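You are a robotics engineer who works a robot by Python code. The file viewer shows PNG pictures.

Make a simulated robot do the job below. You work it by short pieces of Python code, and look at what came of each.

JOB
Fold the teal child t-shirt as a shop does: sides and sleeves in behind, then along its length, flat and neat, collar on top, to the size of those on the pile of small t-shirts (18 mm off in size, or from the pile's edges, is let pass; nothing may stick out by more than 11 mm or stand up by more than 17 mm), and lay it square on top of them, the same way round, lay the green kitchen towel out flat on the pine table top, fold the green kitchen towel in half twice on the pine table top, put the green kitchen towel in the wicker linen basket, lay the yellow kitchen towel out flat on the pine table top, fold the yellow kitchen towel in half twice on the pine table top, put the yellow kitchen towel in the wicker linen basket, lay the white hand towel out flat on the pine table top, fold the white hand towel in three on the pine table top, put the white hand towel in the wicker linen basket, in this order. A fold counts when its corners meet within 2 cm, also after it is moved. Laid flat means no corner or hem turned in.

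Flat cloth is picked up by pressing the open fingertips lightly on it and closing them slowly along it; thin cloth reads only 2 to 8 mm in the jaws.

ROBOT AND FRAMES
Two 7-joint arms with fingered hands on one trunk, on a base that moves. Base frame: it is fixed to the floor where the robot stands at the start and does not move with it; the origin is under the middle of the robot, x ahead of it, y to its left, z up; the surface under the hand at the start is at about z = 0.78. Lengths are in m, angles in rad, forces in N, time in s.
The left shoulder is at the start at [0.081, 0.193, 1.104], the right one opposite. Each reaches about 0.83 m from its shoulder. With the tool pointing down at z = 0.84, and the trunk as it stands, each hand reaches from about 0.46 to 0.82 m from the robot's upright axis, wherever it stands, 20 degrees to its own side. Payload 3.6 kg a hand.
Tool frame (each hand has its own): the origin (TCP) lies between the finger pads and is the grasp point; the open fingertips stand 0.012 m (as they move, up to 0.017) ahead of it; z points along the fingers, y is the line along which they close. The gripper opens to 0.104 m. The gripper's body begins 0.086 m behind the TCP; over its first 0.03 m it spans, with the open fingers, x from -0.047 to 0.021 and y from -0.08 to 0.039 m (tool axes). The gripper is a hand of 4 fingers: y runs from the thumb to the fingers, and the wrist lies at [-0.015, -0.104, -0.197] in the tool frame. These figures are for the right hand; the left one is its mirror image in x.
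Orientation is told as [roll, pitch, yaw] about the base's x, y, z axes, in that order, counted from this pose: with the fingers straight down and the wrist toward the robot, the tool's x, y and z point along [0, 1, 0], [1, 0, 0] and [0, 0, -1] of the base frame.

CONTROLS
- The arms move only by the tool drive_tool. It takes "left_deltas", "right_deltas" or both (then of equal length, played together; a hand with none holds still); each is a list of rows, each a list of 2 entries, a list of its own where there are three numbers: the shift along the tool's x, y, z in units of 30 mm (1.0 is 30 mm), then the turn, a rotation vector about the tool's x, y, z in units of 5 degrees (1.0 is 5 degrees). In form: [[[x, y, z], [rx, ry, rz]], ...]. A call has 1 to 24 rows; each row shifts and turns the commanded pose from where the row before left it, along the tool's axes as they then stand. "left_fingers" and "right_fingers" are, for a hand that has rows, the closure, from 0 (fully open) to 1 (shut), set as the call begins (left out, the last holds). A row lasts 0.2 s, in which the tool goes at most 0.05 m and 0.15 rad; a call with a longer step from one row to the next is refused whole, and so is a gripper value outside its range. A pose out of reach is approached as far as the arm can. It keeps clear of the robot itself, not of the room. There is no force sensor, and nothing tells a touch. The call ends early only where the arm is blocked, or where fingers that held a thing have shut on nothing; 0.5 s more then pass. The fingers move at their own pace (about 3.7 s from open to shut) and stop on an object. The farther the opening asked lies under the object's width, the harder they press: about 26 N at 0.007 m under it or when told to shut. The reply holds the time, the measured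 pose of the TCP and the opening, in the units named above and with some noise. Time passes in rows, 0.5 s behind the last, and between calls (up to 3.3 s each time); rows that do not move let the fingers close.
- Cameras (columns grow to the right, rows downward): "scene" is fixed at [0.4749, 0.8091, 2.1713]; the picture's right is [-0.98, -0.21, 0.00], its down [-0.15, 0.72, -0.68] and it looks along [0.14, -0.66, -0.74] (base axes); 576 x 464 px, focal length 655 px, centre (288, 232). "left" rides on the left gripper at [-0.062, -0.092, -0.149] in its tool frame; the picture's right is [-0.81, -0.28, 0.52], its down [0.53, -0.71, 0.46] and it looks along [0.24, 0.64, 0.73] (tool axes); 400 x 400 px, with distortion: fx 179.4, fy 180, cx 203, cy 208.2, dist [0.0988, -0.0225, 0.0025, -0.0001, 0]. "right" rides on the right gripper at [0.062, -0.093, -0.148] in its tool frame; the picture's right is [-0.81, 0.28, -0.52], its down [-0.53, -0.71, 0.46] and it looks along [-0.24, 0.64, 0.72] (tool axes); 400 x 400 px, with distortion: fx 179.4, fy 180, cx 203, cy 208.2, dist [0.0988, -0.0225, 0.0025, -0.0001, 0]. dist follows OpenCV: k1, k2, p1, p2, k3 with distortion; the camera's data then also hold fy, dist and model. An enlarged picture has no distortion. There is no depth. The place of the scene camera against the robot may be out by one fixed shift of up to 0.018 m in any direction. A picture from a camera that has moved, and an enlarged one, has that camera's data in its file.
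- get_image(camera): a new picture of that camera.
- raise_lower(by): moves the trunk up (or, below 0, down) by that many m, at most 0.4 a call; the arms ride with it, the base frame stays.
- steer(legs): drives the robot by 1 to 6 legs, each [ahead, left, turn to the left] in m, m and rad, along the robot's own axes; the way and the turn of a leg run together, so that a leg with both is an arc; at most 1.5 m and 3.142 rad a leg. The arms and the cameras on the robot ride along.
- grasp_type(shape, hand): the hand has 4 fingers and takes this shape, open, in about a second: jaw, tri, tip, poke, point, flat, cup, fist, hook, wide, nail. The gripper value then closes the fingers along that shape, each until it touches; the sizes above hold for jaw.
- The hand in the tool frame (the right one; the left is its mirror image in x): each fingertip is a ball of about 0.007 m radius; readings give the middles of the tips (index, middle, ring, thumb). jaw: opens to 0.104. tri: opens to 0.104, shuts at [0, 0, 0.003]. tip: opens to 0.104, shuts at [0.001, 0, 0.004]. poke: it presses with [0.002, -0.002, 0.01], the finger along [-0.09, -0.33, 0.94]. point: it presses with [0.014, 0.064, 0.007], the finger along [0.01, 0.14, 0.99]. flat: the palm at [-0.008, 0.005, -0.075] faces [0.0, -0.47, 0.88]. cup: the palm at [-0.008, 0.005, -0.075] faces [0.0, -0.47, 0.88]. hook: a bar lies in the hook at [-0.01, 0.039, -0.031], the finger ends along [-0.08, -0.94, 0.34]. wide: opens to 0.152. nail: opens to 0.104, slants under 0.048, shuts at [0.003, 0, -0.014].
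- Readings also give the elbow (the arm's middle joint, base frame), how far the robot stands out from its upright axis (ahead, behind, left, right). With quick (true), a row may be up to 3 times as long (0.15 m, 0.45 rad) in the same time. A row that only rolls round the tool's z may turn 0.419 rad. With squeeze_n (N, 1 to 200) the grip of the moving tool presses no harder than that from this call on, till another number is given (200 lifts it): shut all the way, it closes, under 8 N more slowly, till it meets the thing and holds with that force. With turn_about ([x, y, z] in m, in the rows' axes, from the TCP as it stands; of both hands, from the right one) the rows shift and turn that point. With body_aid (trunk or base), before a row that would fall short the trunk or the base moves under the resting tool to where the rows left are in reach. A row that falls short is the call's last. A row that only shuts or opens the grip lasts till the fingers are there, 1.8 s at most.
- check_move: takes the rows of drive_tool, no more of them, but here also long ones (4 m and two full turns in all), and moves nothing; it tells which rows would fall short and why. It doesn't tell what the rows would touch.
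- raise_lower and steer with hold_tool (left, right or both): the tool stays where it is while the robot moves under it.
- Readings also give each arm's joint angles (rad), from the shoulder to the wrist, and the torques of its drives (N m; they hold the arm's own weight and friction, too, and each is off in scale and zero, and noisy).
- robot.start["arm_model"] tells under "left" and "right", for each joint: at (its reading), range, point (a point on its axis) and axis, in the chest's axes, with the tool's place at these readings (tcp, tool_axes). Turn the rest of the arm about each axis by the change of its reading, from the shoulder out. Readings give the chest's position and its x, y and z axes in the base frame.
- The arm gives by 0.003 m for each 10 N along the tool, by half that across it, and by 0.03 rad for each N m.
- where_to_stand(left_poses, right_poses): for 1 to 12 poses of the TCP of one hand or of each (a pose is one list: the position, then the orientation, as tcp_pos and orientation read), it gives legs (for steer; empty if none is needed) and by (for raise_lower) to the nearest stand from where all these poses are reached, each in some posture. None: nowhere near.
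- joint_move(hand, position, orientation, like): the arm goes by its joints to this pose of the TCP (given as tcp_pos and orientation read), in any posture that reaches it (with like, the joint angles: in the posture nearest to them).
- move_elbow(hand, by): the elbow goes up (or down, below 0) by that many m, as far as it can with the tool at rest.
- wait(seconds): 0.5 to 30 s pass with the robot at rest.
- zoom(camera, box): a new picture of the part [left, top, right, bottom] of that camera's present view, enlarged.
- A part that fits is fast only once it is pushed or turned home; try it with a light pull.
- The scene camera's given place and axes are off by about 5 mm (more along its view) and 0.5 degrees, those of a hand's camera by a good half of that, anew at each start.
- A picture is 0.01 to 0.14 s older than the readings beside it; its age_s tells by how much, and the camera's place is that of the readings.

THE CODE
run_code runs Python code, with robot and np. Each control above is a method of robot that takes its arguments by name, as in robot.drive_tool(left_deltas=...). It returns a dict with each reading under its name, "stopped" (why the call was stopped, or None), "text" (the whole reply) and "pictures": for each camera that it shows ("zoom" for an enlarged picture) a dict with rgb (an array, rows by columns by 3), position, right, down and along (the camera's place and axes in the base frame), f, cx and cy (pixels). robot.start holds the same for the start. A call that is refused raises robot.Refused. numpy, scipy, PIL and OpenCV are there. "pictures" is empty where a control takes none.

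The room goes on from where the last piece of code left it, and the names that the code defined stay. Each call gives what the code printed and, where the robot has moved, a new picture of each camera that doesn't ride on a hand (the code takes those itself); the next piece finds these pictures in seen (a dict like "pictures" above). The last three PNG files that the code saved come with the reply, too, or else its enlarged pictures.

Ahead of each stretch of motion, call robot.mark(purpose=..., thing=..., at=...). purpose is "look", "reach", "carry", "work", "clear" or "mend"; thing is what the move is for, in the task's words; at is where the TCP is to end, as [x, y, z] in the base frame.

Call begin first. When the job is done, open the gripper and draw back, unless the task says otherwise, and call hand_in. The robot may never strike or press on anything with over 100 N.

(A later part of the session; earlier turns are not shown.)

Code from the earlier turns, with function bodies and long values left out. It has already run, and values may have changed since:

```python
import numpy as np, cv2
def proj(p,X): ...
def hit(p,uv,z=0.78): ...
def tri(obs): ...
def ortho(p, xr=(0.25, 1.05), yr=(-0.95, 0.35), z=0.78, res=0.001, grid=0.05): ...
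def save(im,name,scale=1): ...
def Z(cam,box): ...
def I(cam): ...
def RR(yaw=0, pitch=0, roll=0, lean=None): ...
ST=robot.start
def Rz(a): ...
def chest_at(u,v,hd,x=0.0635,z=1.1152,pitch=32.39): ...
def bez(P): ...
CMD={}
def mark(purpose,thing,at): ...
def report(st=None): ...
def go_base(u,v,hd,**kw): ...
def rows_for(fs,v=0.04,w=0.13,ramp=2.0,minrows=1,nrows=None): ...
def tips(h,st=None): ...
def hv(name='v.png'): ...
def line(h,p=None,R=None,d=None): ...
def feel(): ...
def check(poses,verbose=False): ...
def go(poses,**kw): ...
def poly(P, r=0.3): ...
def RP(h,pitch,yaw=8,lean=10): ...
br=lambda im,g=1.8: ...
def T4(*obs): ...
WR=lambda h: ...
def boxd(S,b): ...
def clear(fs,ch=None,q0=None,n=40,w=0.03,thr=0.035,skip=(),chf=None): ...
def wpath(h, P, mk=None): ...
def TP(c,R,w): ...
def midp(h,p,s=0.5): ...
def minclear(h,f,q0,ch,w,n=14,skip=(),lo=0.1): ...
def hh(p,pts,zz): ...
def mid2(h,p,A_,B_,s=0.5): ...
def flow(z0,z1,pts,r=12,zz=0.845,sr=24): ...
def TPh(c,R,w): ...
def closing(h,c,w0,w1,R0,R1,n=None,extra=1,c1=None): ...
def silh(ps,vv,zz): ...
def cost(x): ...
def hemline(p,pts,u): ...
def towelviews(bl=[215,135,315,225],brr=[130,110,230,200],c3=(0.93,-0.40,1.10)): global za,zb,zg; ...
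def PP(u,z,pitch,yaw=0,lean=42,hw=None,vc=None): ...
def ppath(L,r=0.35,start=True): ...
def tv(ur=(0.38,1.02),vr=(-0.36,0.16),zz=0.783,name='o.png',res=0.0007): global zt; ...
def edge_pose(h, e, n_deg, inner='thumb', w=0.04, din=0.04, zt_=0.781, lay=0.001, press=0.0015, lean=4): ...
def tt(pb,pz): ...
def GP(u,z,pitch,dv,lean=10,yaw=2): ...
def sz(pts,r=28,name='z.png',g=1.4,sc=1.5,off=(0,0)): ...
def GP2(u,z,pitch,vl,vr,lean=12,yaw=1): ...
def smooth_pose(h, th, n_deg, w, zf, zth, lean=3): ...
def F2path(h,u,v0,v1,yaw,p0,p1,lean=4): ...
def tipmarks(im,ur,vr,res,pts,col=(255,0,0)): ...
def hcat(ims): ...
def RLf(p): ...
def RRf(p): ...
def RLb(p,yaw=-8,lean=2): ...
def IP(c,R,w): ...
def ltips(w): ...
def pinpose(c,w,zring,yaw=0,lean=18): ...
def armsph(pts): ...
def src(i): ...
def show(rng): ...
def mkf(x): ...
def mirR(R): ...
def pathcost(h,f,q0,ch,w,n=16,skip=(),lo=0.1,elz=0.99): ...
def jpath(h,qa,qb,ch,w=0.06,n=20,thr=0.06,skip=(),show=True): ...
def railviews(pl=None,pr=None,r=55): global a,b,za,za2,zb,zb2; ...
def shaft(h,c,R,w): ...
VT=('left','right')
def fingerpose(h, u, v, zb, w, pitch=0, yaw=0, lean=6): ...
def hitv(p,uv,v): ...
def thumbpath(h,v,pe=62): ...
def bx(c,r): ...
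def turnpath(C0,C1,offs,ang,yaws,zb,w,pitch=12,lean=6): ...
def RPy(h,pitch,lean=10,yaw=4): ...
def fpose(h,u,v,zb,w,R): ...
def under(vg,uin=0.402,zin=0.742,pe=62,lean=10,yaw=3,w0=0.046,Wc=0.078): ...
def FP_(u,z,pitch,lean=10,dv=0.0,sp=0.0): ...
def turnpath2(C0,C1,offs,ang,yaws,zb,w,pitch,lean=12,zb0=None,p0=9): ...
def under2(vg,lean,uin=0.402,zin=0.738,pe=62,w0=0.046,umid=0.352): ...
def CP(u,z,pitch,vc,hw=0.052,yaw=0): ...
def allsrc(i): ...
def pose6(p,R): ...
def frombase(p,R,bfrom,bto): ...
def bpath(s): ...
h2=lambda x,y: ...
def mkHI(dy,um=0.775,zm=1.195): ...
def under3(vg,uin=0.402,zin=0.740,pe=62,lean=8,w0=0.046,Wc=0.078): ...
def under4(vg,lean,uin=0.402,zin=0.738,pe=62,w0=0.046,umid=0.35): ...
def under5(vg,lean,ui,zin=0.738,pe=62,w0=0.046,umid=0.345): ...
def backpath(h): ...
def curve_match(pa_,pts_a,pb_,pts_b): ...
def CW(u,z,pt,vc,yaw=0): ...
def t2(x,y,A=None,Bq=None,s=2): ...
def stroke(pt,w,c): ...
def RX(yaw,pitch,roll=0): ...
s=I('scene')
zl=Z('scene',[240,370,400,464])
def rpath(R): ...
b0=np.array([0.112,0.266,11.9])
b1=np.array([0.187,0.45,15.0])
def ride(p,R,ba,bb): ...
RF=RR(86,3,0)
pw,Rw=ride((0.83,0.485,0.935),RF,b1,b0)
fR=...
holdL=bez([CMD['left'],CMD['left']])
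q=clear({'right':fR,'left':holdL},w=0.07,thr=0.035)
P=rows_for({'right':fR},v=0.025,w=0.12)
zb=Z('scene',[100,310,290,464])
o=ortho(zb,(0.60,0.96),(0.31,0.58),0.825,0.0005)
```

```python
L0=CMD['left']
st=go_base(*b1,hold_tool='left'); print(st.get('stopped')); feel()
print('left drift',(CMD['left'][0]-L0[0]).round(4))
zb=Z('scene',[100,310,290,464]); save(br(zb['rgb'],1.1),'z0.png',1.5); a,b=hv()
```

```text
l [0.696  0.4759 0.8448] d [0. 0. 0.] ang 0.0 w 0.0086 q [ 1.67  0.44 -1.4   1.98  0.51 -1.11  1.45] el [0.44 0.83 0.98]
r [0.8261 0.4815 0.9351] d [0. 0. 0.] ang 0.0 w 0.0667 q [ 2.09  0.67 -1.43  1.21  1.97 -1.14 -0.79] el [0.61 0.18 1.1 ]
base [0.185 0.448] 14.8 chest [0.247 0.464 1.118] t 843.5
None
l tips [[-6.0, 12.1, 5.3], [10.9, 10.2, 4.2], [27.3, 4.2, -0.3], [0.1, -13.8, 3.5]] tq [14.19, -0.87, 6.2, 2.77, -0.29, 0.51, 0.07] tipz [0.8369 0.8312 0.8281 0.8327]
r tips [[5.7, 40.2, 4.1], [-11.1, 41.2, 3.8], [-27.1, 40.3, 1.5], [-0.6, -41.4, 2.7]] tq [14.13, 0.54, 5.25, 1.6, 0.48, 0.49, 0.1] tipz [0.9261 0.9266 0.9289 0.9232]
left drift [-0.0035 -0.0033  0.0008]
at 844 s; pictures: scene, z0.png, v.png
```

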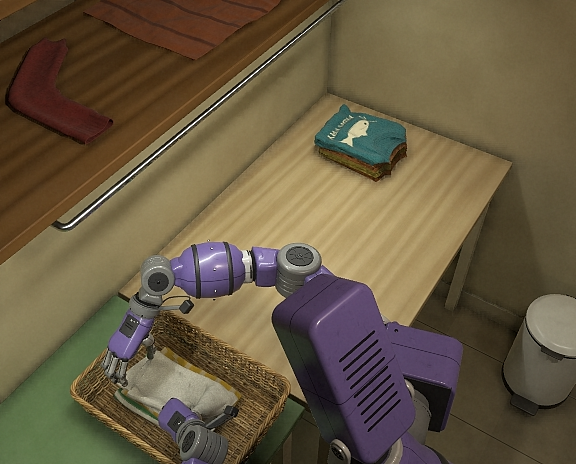

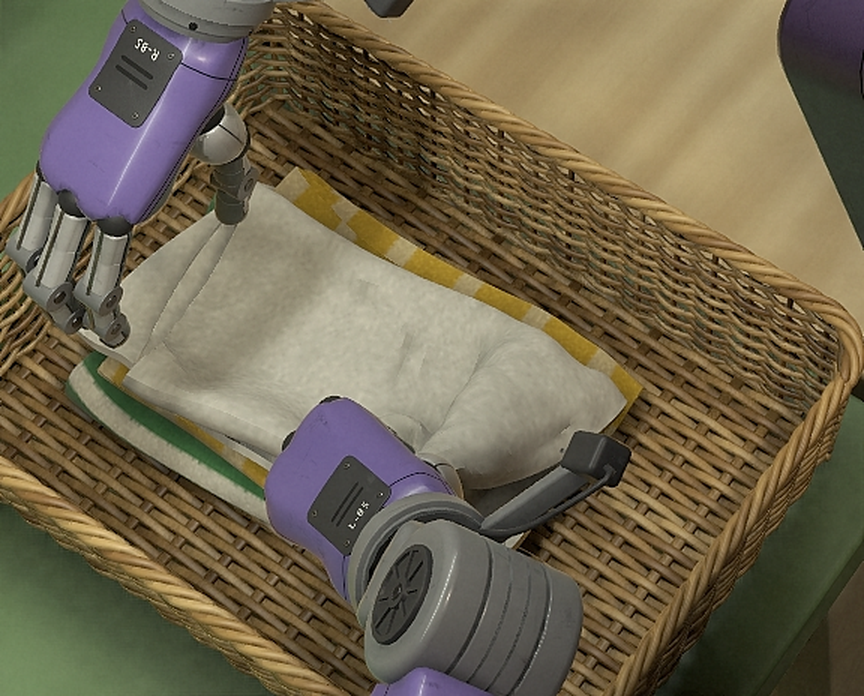

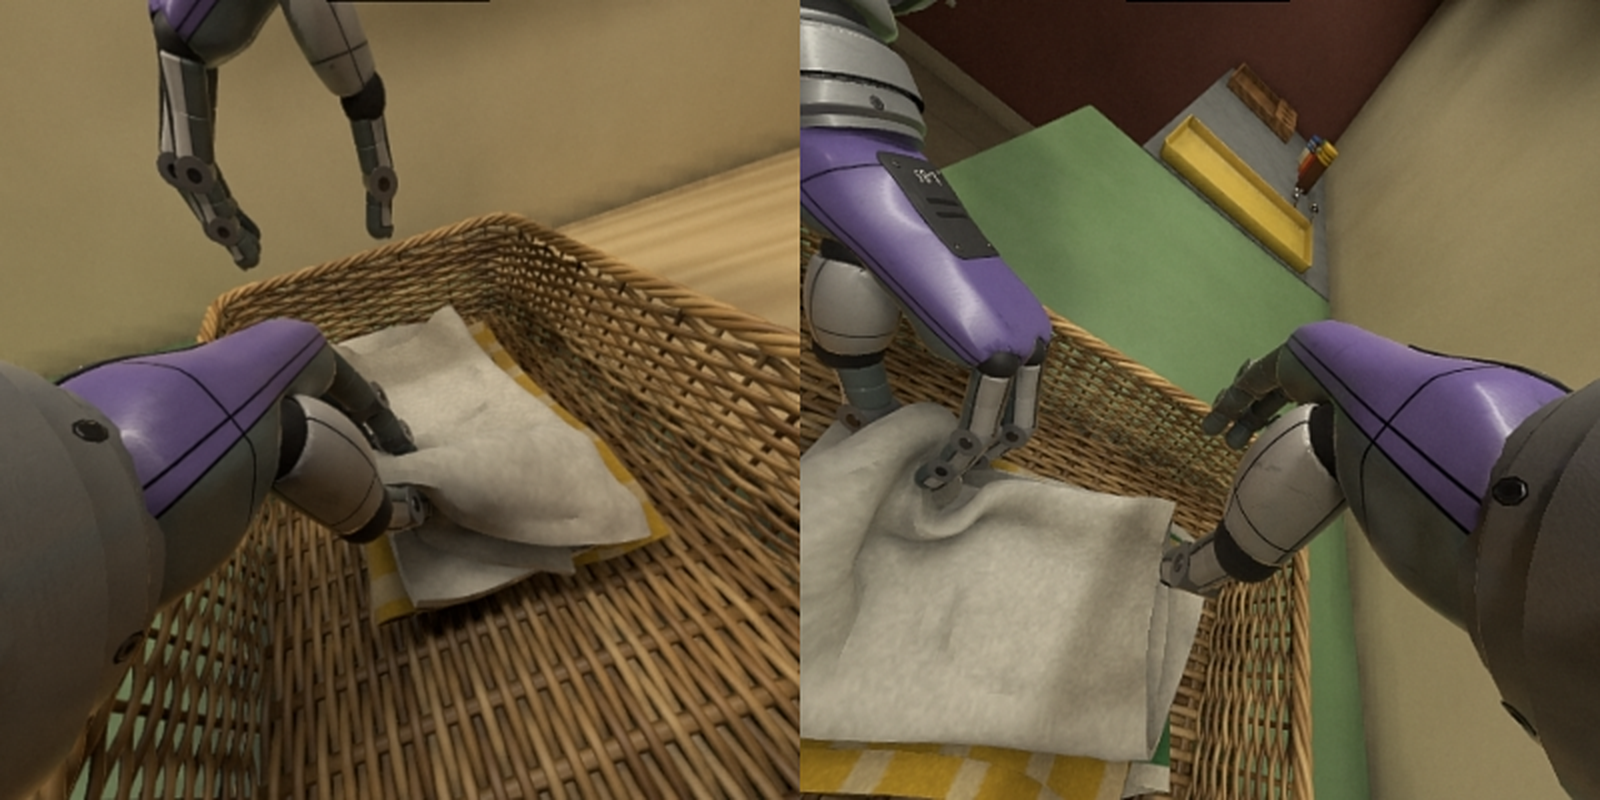

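```python
cb=Z('right',[100,220,220,340]); cs=Z('scene',[110,365,170,415]); ca=Z('left',[160,140,250,230])
save(br(np.hstack([ca['rgb'],cb['rgb']]),1.1),'a.png',2); save(br(cs['rgb'],1.2),'z0.png',1.6)
```

```text
at 844 s; pictures: a.png, z0.png
```

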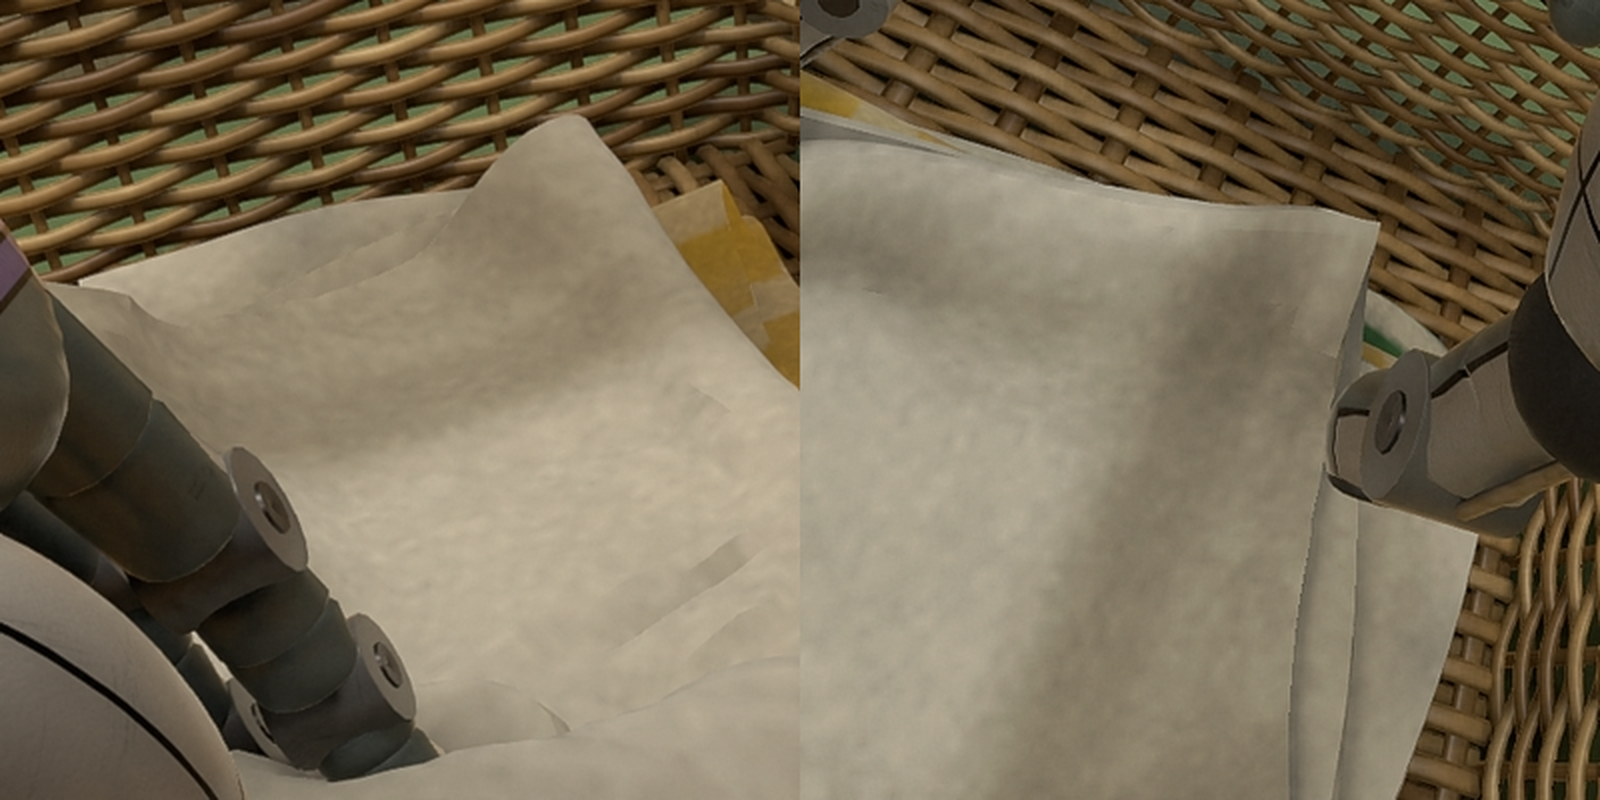

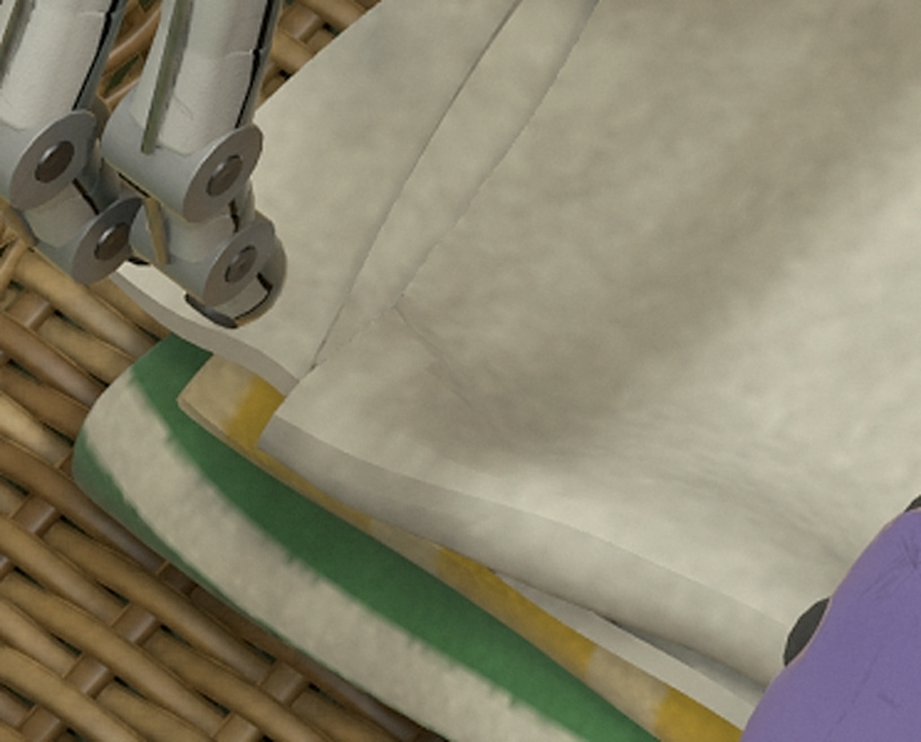

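```python
print('tip',T4((cb,(580/2,222/2)),(cs,(275/1.6,414/1.6))))
def curve3(p1,c1,p2,c2,n=200):
    c2=np.array(c2,float); t=np.linspace(0,len(c2)-1,n); C=np.c_[np.interp(t,range(len(c2)),c2[:,0]),np.interp(t,range(len(c2)),c2[:,1])]
    out=[]
    for x in c1:
        best=None
        for y in C:
            X,e=tri([(p1,tuple(x)),(p2,tuple(y))]); er=sum(np.abs(k).sum() for k in e)
            if best is None or er<best[0]: best=(er,X)
        out.append(np.r_[best[1],best[0]])
    return np.array(out).round(4)
print(curve3(cs,np.array([(275,414),(380,465),(470,490),(560,520),(660,560),(780,625)])/1.6,cb,np.array([(580,222),(520,210),(400,205),(300,190),(200,166),(100,148),(0,138)])/2,n=80))
print('flap far corner',T4((cb,(678/2,535/2)),(ca,(79/2,280/2))) , hit(cb,(678/2,535/2),0.821))
print('inner far corner (right cam)',hit(b,(178,375),0.828).round(3),' fold',hit(b,(175,380),0.835).round(3))
```

```text
tip (array([0.8444, 0.5131, 0.8564]), [[4.6, 0.5], [6.9, 4.6]])
[[ 0.8444  0.5131  0.8564 16.6   ]
 [ 0.8293  0.5101  0.8539  2.    ]
 [ 0.8157  0.505   0.8517  3.7   ]
 [ 0.8024  0.5007  0.8495  3.    ]
 [ 0.7873  0.4969  0.8471  2.1   ]
 [ 0.7665  0.494   0.8438  2.6   ]]
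flap far corner (array([0.9084, 0.4862, 0.8129]), [[11.3, -21.7], [24.3, 2.9]]) [[0.89989619 0.47233748 0.821     ]]
inner far corner (right cam) [[0.882 0.39  0.828]]  fold [[0.876 0.386 0.835]]
at 844 s; pictures: none, as the robot has not moved
```

```python
RF=RR(88,-3,0); cT=np.array([0.824,0.482,0.8455]); Wd=0.046
pe,_=TPh(cT,RF,Wd)
fR=poly([CMD['right'],(pe+[0,0,0.05],RF),(pe,RF)],0.45)
holdL=bez([CMD['left'],CMD['left']])
q=clear({'right':fR,'left':holdL},w=0.05,thr=0.035)
st=go(rows_for({'right':fR},v=0.016,w=0.1),rw=Wd); feel(); print(tips('right').round(4))
cs=Z('scene',[95,340,195,425]); save(br(cs['rgb'],1.2),'z0.png',1.5); a,b=hv()
```

```text
right err 0.0 margin 0.78 (1.0, 4) q [ 2.    0.52 -1.51  1.08  1.9  -1.08 -0.84] el [0.62 0.23 1.07] | bskL 0.018@0.95#4
left err 0.0 margin 0.53 (0.0, 4) q [ 1.67  0.44 -1.4   1.98  0.51 -1.11  1.45] el [0.44 0.83 0.98] | 
  arms apart 0.068@1.00 #6 #12
l [0.6962 0.4762 0.8447] d [ 0.2  0.4 -0.1] ang 0.0 w 0.0086 q [ 1.67  0.44 -1.4   1.98  0.51 -1.11  1.45] el [0.44 0.83 0.98]
r [0.8249 0.5138 0.8462] d [-0.2  0.9 -0.7] ang 0.4 w 0.046 q [ 2.    0.52 -1.51  1.09  1.9  -1.07 -0.83] el [0.62 0.23 1.07]
base [0.185 0.448] 14.8 chest [0.248 0.464 1.117] t 845.8
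l tips [[-6.0, 12.1, 5.3], [10.9, 10.2, 4.2], [27.3, 4.2, -0.3], [0.1, -13.8, 3.5]] tq [14.28, -0.33, 6.2, 2.64, -0.31, 0.51, 0.09] tipz [0.8368 0.8311 0.828  0.8326]
r tips [[5.5, 30.1, 3.7], [-10.7, 30.3, 3.7], [-27.2, 30.2, 1.0], [-0.9, -31.1, 3.2]] tq [15.18, 0.83, 4.9, 1.71, 0.37, 0.49, 0.14] tipz [0.8341 0.8341 0.8368 0.8375]
[[0.8205 0.5439 0.8411]
 [0.8367 0.5435 0.8411]
 [0.8532 0.5429 0.8438]
 [0.8246 0.4826 0.8445]]
at 846 s; pictures: scene, z0.png, v.png
```

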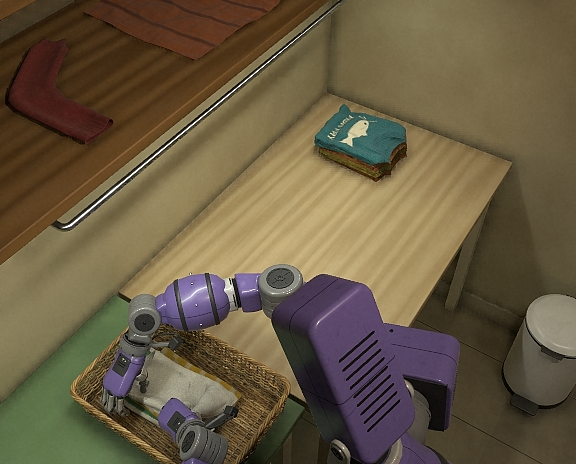

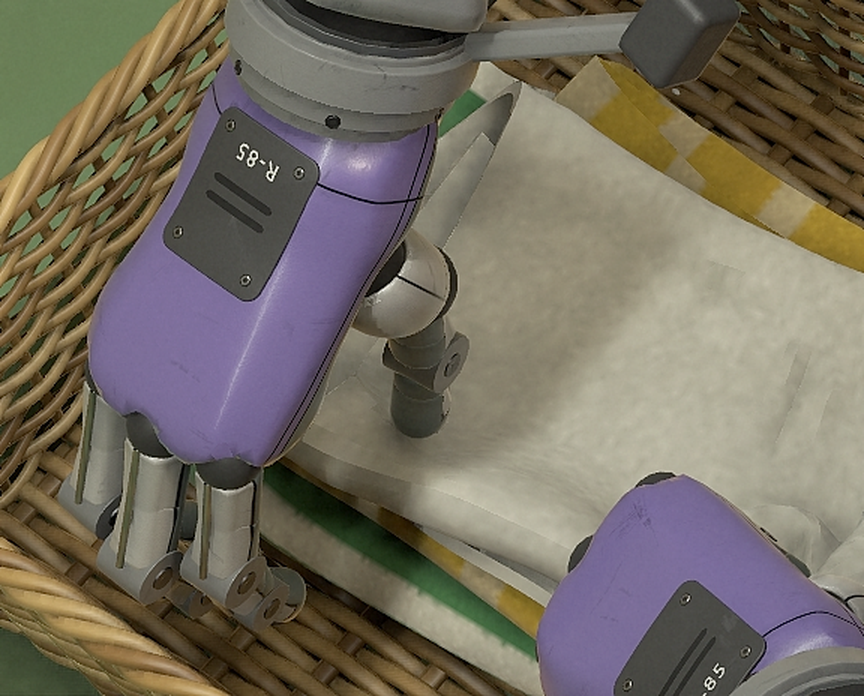

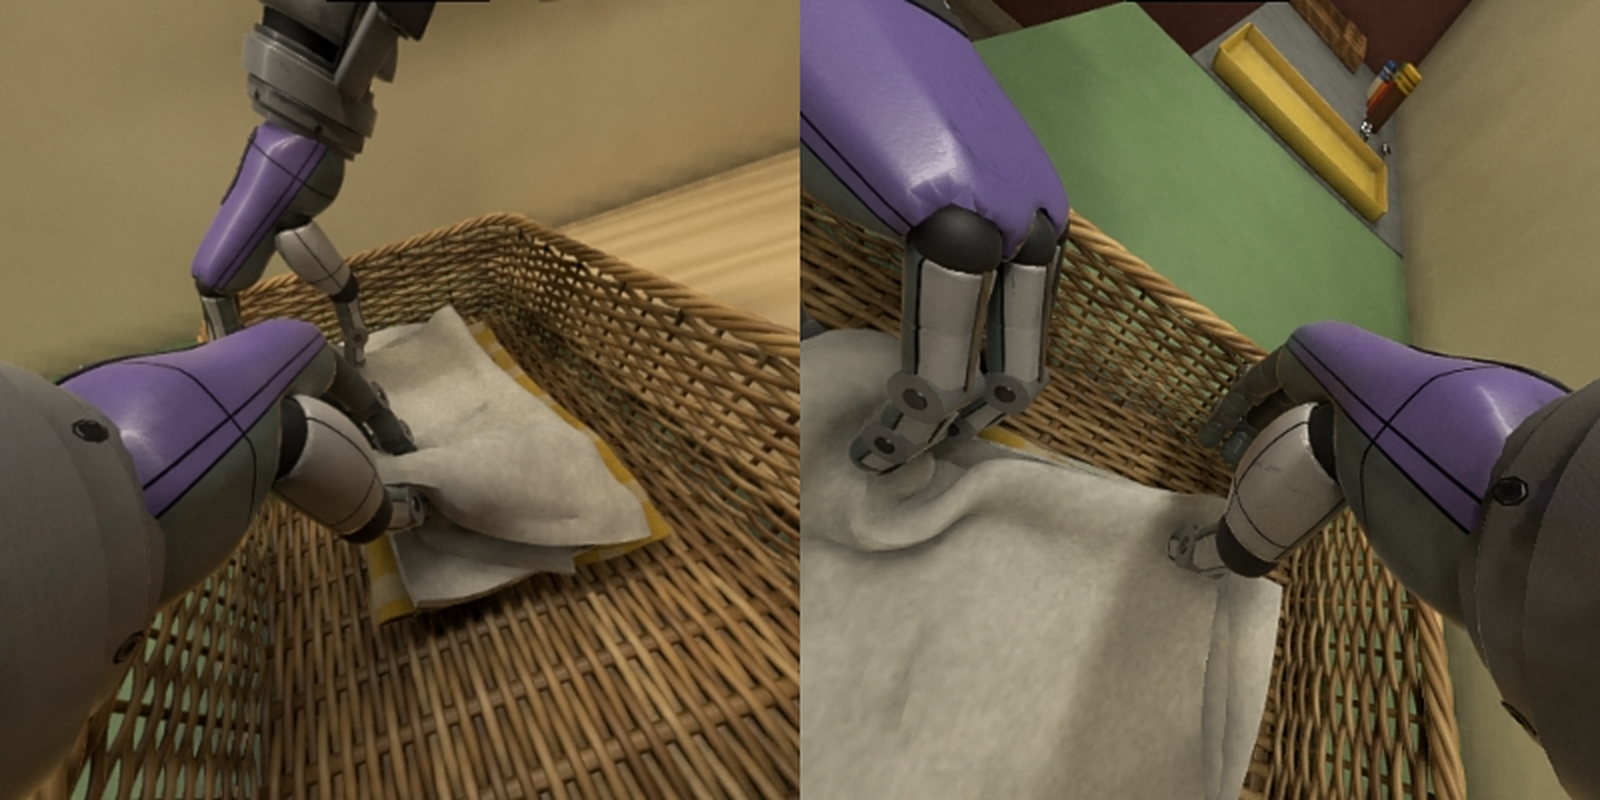

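```python
RF2=RR(88,-8,0)
n=9; g=bez([(cT,RF),(np.array([0.824,0.483,0.841]),RF2),(np.array([0.824,0.484,0.8405]),RF2),(np.array([0.824,0.486,0.841]),RR(88,-5,0))])
P={'right':[TPh(*g(min(1,(i+1)/8)),max(0.005,Wd-0.0056*(i+1.2))) for i in range(n)]}
for p,R in P['right'][::2]: print(p.round(4))
st=go(P,rw=0.0); feel(); print(tips('right').round(4))
cs=Z('scene',[95,340,195,425]); save(br(cs['rgb'],1.2),'z0.png',1.5); a,b=hv()
```

```text
[0.825  0.51   0.8448]
[0.8248 0.5052 0.8424]
[0.8246 0.5006 0.842 ]
[0.8244 0.4962 0.8427]
[0.8244 0.4965 0.8431]
l [0.6962 0.4762 0.8447] d [ 0.2  0.4 -0.1] ang 0.0 w 0.0086 q [ 1.67  0.44 -1.4   1.98  0.51 -1.11  1.45] el [0.44 0.83 0.98]
r [0.8244 0.4967 0.8432] d [0.  0.2 0.1] ang 0.2 w 0.0 q [ 2.    0.55 -1.52  1.1   1.88 -1.1  -0.83] el [0.62 0.22 1.07]
base [0.185 0.448] 14.8 chest [0.248 0.464 1.117] t 848.0
l tips [[-6.0, 12.1, 5.3], [10.9, 10.2, 4.2], [27.3, 4.2, -0.3], [0.1, -13.8, 3.5]] tq [14.22, -0.63, 6.23, 2.76, -0.3, 0.5, 0.06] tipz [0.8368 0.8311 0.828  0.8326]
r tips [[6.3, 6.2, 5.5], [-11.3, 3.8, 5.9], [-27.7, 0.2, 0.2], [-0.8, -14.2, 5.2]] tq [15.38, 0.09, 4.88, 1.44, 0.4, 0.32, 0.11] tipz [0.8302 0.83   0.8359 0.8323]
[[0.8183 0.5026 0.8372]
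 [0.8358 0.4995 0.837 ]
 [0.8521 0.4958 0.8429]
 [0.8246 0.4821 0.8393]]
at 848 s; pictures: scene, z0.png, v.png
```

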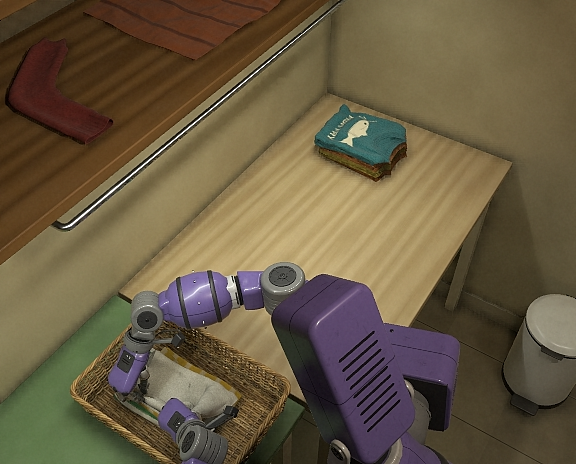

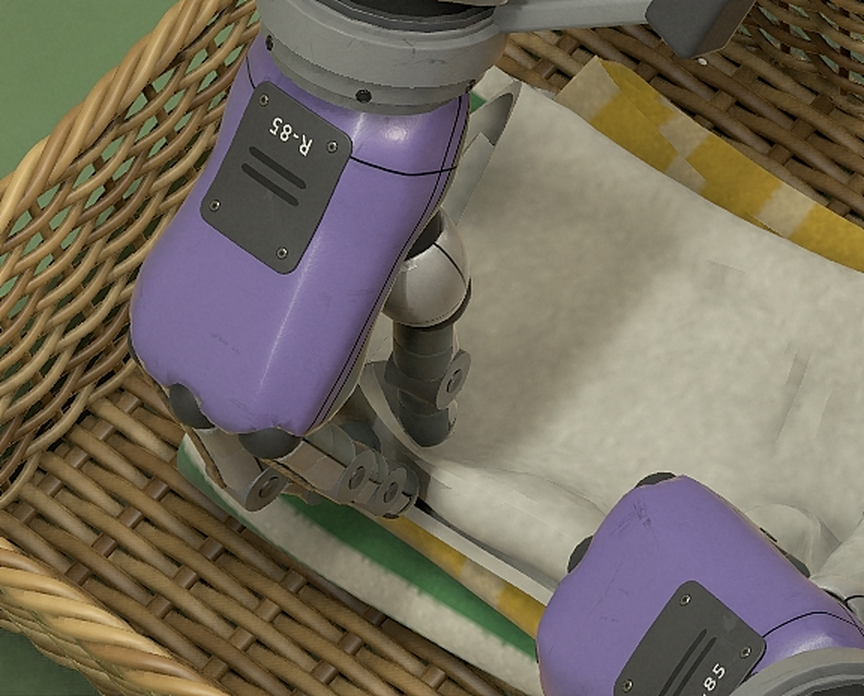

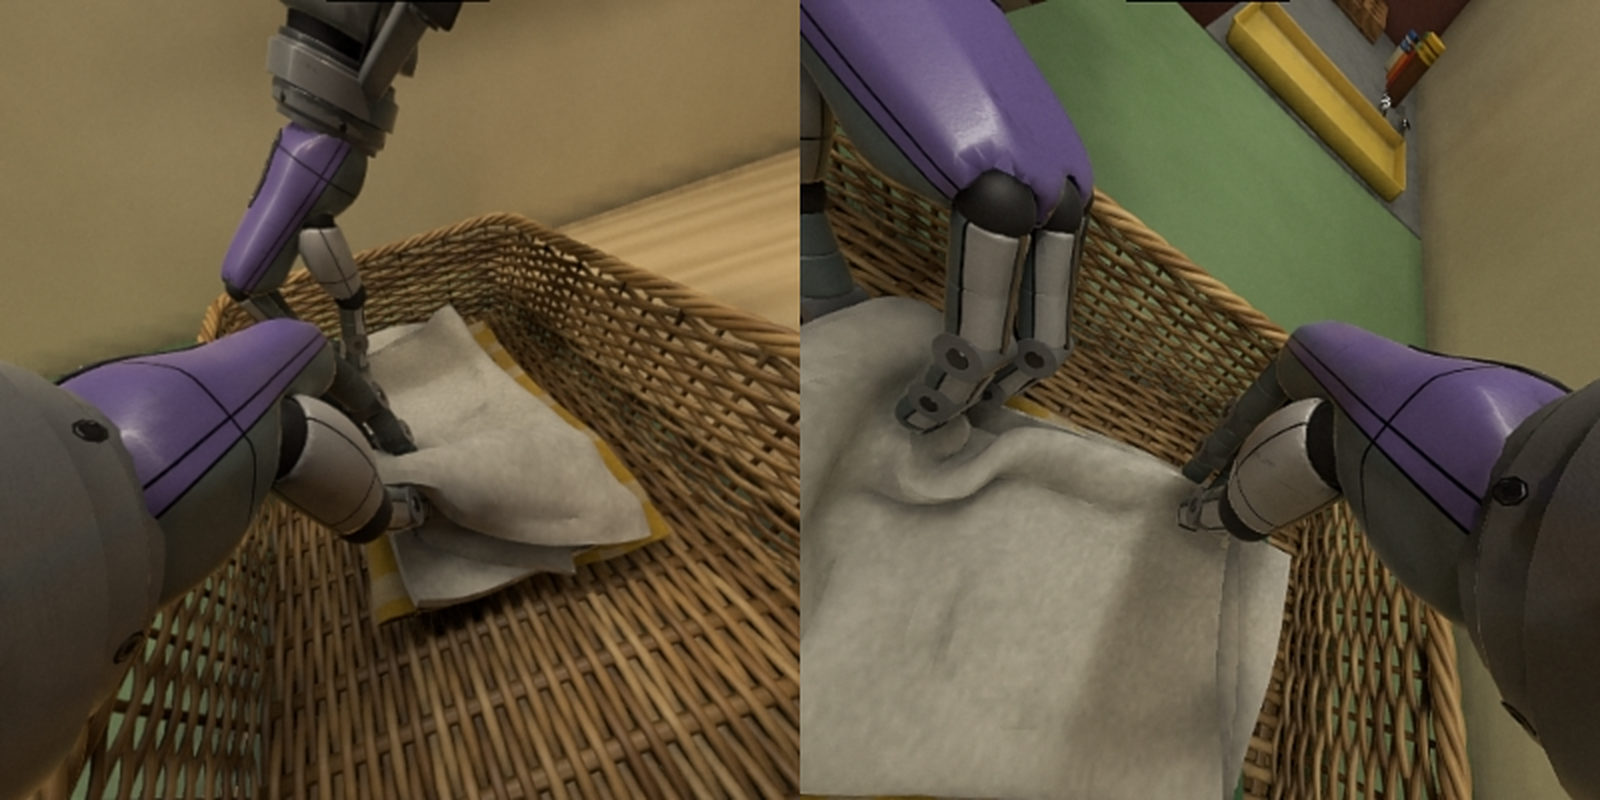

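```python
fR=poly([CMD['right'],(np.array([0.834,0.494,0.856]),RR(88,-4,0)),(np.array([0.866,0.488,0.864]),RR(89,-3,0))],0.45)
fL=line('left',p=np.array([0.699,0.476,0.856]))
clear({'right':fR,'left':fL},w=0.01,thr=0.035)
mark('mend','white hand towel',(0.88,0.49,0.845))
st=go(rows_for({'right':fR,'left':fL},v=0.007,w=0.1)); feel()
cs=Z('scene',[90,325,250,460]); save(br(cs['rgb'],1.2),'z0.png',1.6); a,b=hv()
```

```text
right err 0.0 margin 0.47 (1.0, 4) q [ 2.02  0.43 -1.45  0.77  1.96 -1.22 -1.06] el [0.62 0.26 1.08] | bskF 0.032@1.00#5
left err 0.0 margin 0.53 (0.7, 4) q [ 1.7   0.44 -1.39  1.98  0.54 -1.12  1.45] el [0.45 0.83 0.99] | 
  arms apart 0.072@0.00 #7 #6
l [0.699  0.4758 0.8554] d [ 0.  -0.2 -0.6] ang 0.0 w 0.0086 q [ 1.69  0.44 -1.39  1.98  0.54 -1.12  1.44] el [0.45 0.83 0.98]
r [0.8667 0.4879 0.8641] d [ 0.7 -0.1  0.1] ang 0.3 w 0.0 q [ 2.02  0.42 -1.44  0.74  1.95 -1.24 -1.07] el [0.62 0.26 1.08]
base [0.185 0.448] 14.8 chest [0.248 0.464 1.117] t 850.7
l tips [[-6.0, 12.1, 5.3], [10.9, 10.2, 4.2], [27.3, 4.2, -0.3], [0.1, -13.8, 3.5]] tq [13.85, -0.77, 6.14, 2.65, -0.23, 0.54, 0.08] tipz [0.8475 0.8418 0.8387 0.8433]
r tips [[6.7, 4.6, 5.2], [-11.0, 3.5, 6.4], [-27.7, 0.2, 0.2], [-0.1, -11.6, 3.7]] tq [16.16, -0.37, 4.17, 1.8, 0.61, 0.31, 0.07] tipz [0.8517 0.8505 0.8568 0.854 ]
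at 851 s; pictures: scene, z0.png, v.png
```

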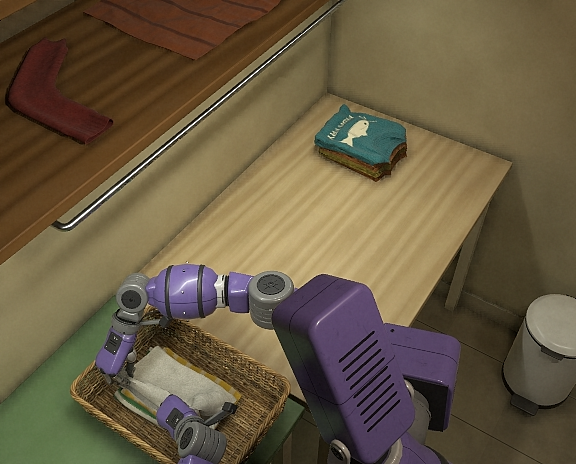

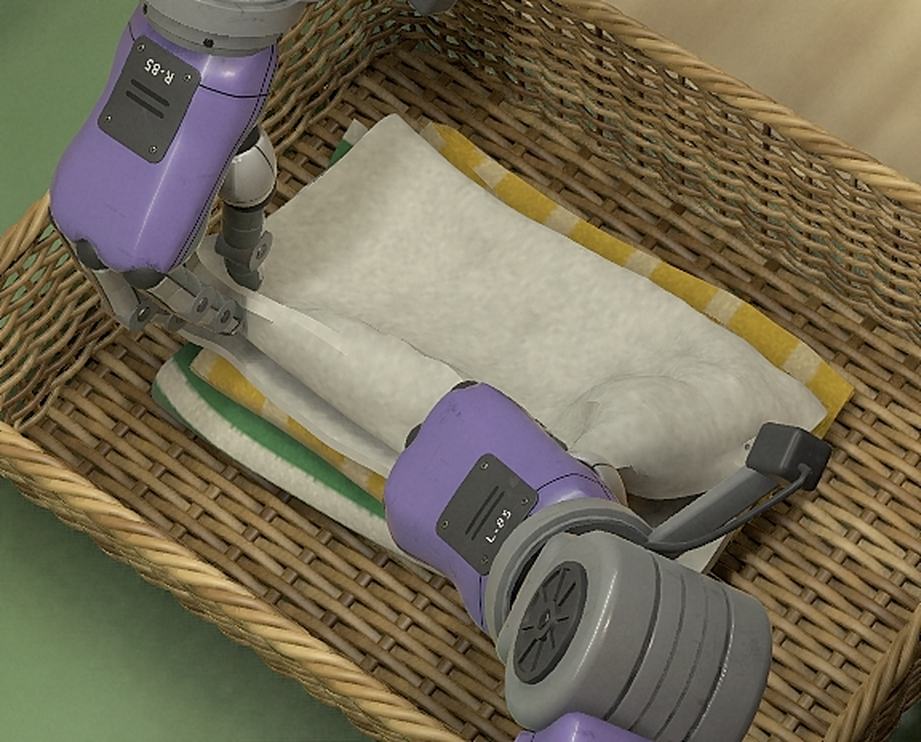

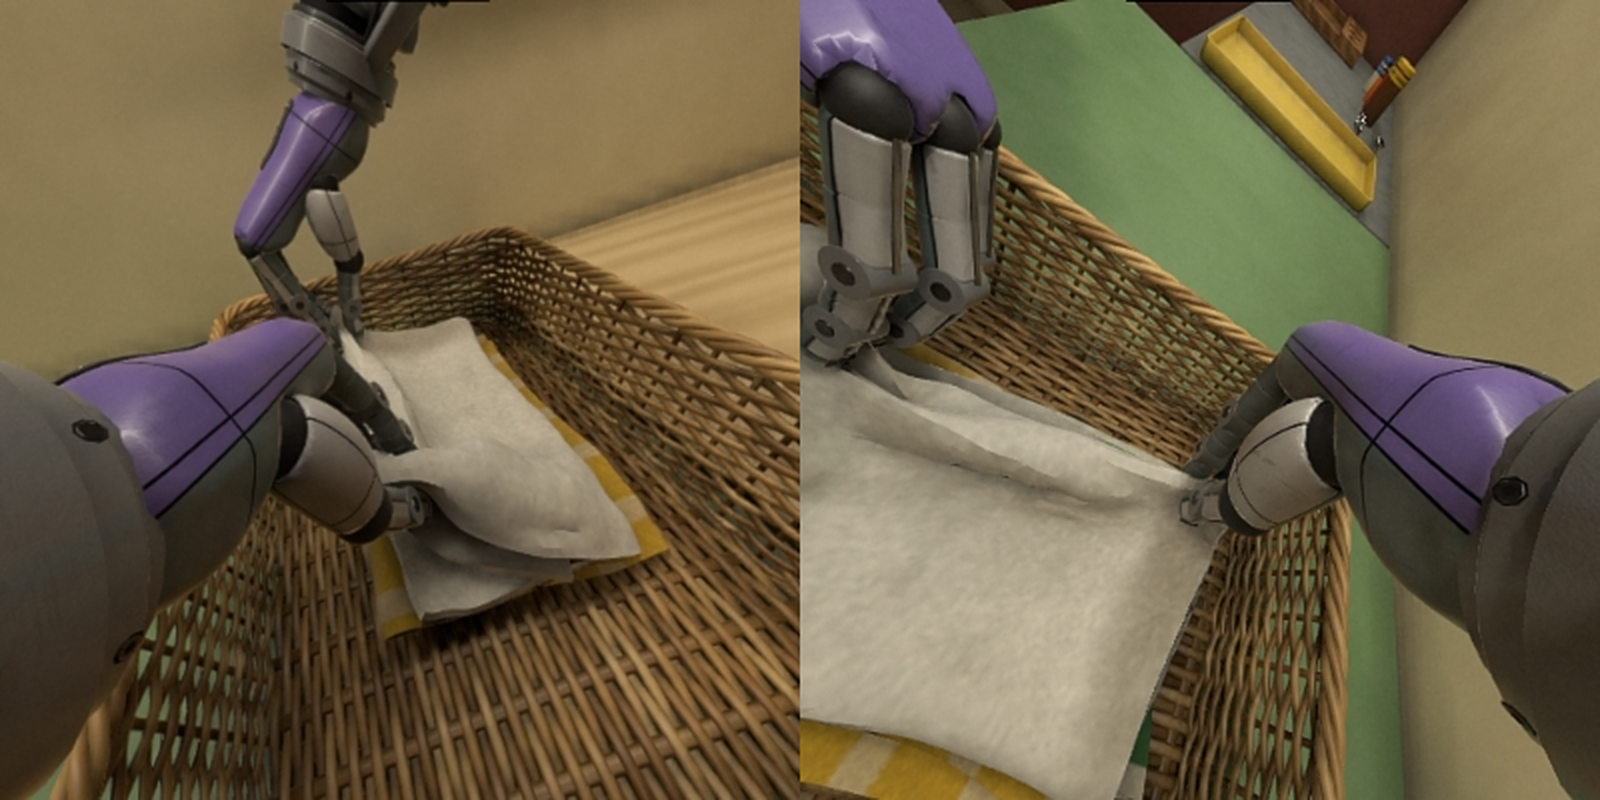

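```python
f1={'right':line('right',p=np.array([0.879,0.487,0.862])),'left':line('left',p=np.array([0.711,0.477,0.856]))}
P1=rows_for(f1,v=0.008,ramp=1)
pL,RL=P1['left'][-1]; c0=pL+RL@np.array([0,-0.013,0.003])
g=bez([(c0,RL),(c0+[-0.03,0,0.002],RP('left',9,0,20)),(np.array([0.628,0.478,0.862]),RP('left',10,0,16))])
n=13; PL=[TPh(*g((i+1)/n),min(0.075,0.010+0.0056*max(0,i-0.5))) for i in range(n)]
clear({'left':lambda s_:PL[min(n-1,int(s_*n))],'right':lambda s_:P1['right'][-1]},w=0.075,thr=0.035)
for p,R in PL[::3]: print(p.round(3))
st=go(P1,quiet=True)
st=go({'left':PL},lw=0.075); feel()
cs=Z('scene',[90,325,250,460]); save(br(cs['rgb'],1.2),'z0.png',1.6); a,b=hv()
```

```text
left err 0.0 margin 0.4 (0.92, 4) q [ 1.74  0.42 -1.42  2.11  0.49 -1.33  1.48] el [0.46 0.82 1.  ] | 
right err 0.0 margin 0.29 (0.0, 4) q [ 2.02  0.35 -1.42  0.59  1.96 -1.27 -1.15] el [0.63 0.28 1.08] | bskF 0.019@0.00#5
  arms apart 0.103@0.00 #5 #4
[0.706 0.477 0.856]
[0.698 0.477 0.859]
[0.691 0.477 0.863]
[0.682 0.478 0.867]
[0.672 0.479 0.873]
l [0.6721 0.479  0.8724] d [ 0.3  0.2 -0.3] ang 0.4 w 0.0764 q [ 1.74  0.42 -1.42  2.11  0.5  -1.33  1.49] el [0.46 0.82 1.  ]
r [0.8792 0.487  0.862 ] d [0.2 0.  0. ] ang 0.4 w 0.0 q [ 2.02  0.34 -1.42  0.56  1.96 -1.28 -1.17] el [0.62 0.29 1.08]
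base [0.185 0.448] 14.8 chest [0.248 0.464 1.118] t 855.0
l tips [[-5.9, 44.9, 4.3], [10.3, 43.2, 4.1], [27.0, 44.3, 0.1], [-0.4, -46.9, 3.8]] tq [14.0, -0.18, 5.91, 2.21, -0.29, 0.48, 0.03] tipz [0.8706 0.8661 0.8655 0.8539]
r tips [[7.5, 4.3, 4.7], [-11.0, 3.5, 6.4], [-27.7, 0.2, 0.2], [-0.1, -11.6, 3.7]] tq [16.2, -0.24, 3.42, 1.6, 0.53, 0.32, 0.06] tipz [0.8501 0.8484 0.8547 0.8519]
at 855 s; pictures: scene, z0.png, v.png
```

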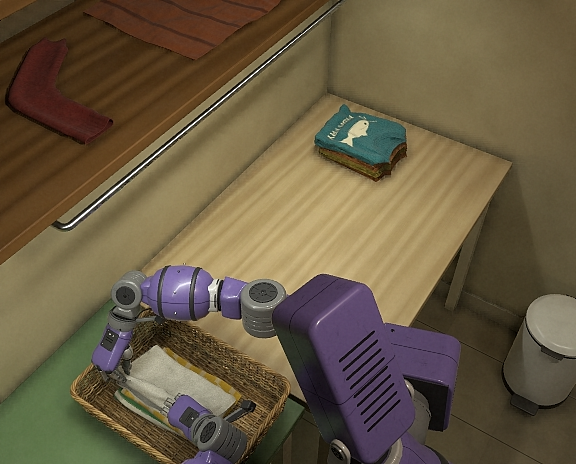

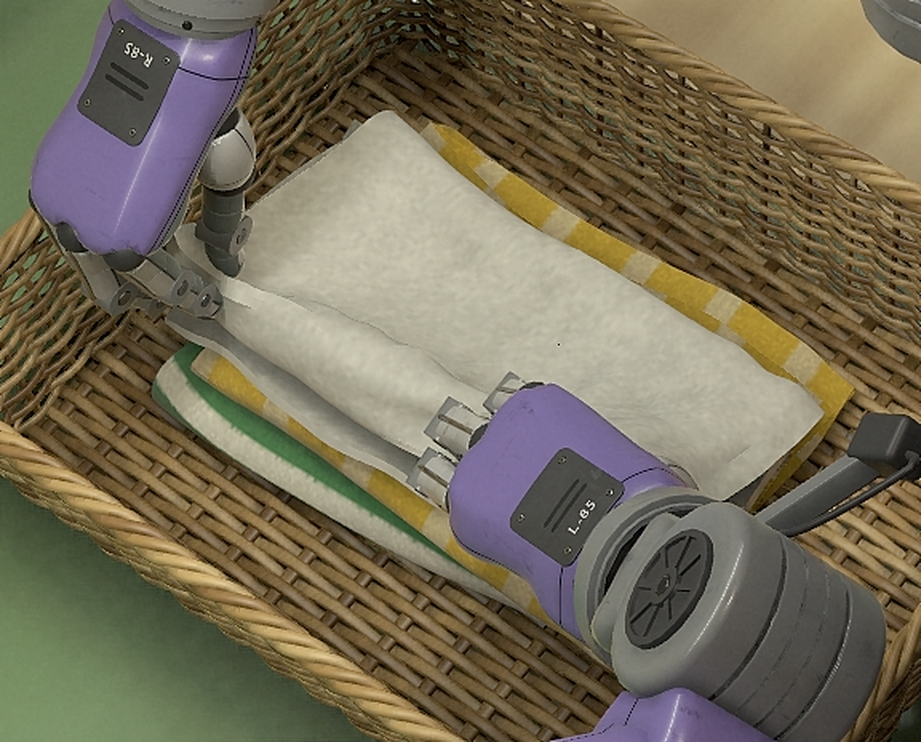

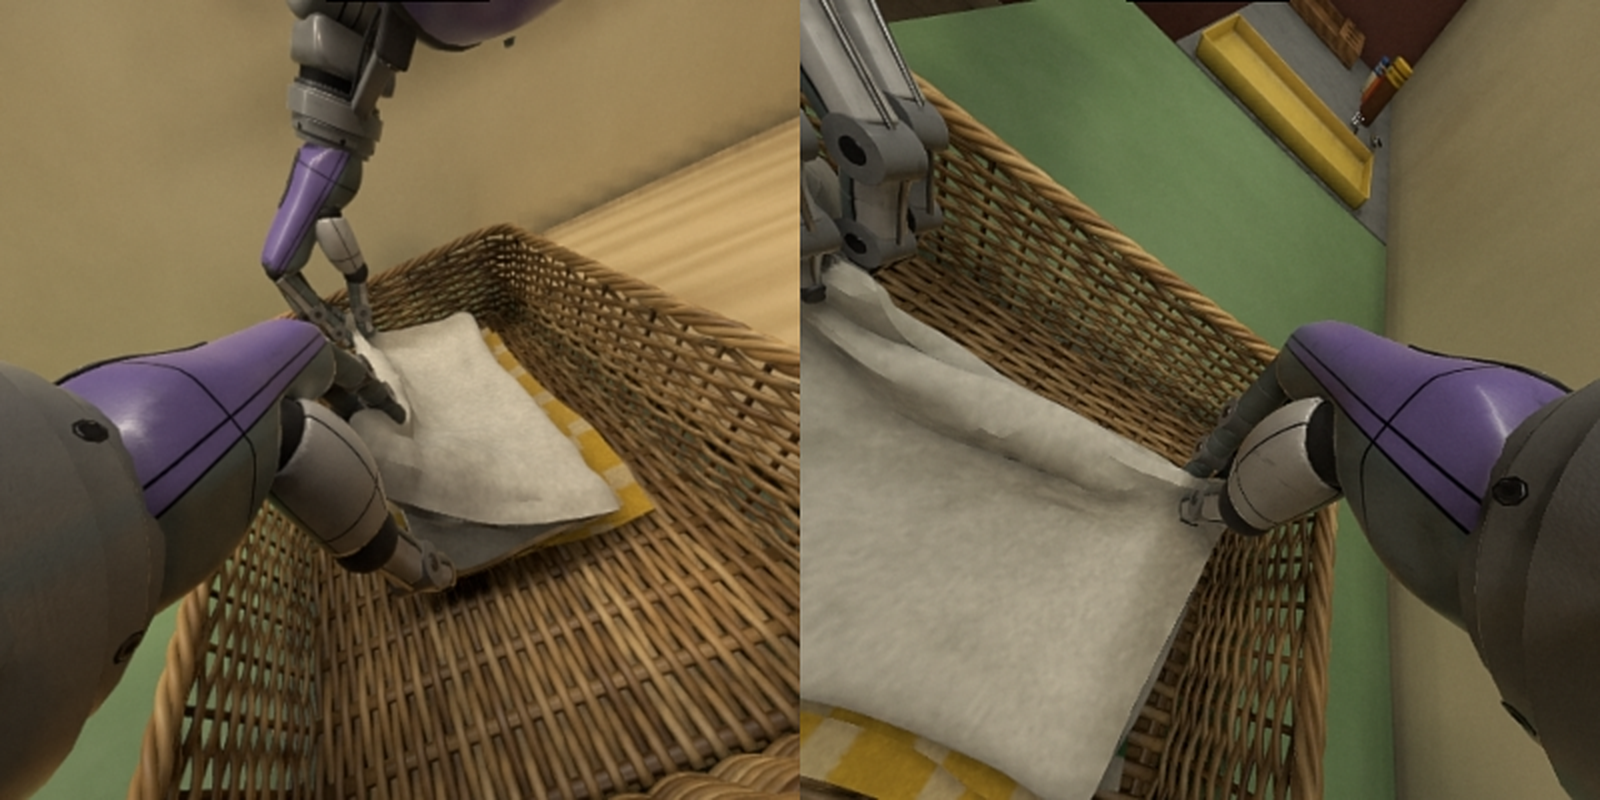

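```python
ca=Z('left',[150,170,230,250]); cb=Z('right',[0,90,90,180])
save(br(np.hstack([ca['rgb'],cb['rgb']]),1.6),'a.png',2)
cs=Z('scene',[150,385,200,435]); save(br(cs['rgb'],1.3),'z0.png',1.5)
print(tips('left').round(4)); print(proj(ca,tips('left'))*2, proj(cb,tips('left'))*2)
print(st['text'][-900:])
```

```text
[[0.7168 0.4724 0.8776]
 [0.7158 0.488  0.8731]
 [0.7169 0.5051 0.8725]
 [0.6265 0.4773 0.8609]]
[[ 480.13808349  394.12462565]
 [ 374.52611314  475.15442183]
 [ 244.57236326  526.37622616]
 [ 703.40906995 1186.21082421]] [[    4.49330498   464.71523254]
 [  189.02842186   390.19625333]
 [  375.21470187   301.45732974]
 [-1286.54322838  -213.17708769]]
int angles: [1.745, 0.421, -1.421, 2.112, 0.496, -1.33, 1.489]
left_joint torques: [14.0, -0.18, 5.91, 2.21, -0.29, 0.48, 0.03]
left_elbow: [0.724, 0.6, 0.999]
right_tcp_pos: [0.9961, 0.1339, 0.862]
right_orientation: [0.005, 0.052, 1.185]
right_grip_width: 0.0
right_shape: jaw
right_fingertips: [[0.0075, 0.0043, 0.0047], [-0.011, 0.0035, 0.0064], [-0.0277, 0.0002, 0.0002], [-0.0001, -0.0116, 0.0037]]
right_joint angles: [2.021, 0.337, -1.415, 0.564, 1.957, -1.283, -1.166]
right_joint torques: [16.2, -0.24, 3.42, 1.6, 0.53, 0.32, 0.06]
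right_elbow: [0.686, 0.039, 1.077]
left joints allow a turn about the tool's z of: [0.873, -1.745]
trunk travel left (down, up): [-0.339, 0.197]
robot x, y, heading: [0.3351, 0.3502, -0.114]
stands out: [0.73, 0.28, 0.35, 0.35]
chest position: [0.3995, 0.342, 1.1176]
chest axes: [[0.8402, -0.0961, -0.5336], [0.1136, 0.9935, 0.0], [0.5302, -0.0606, 0.8457]]
at 855 s; pictures: a.png, z0.png
```

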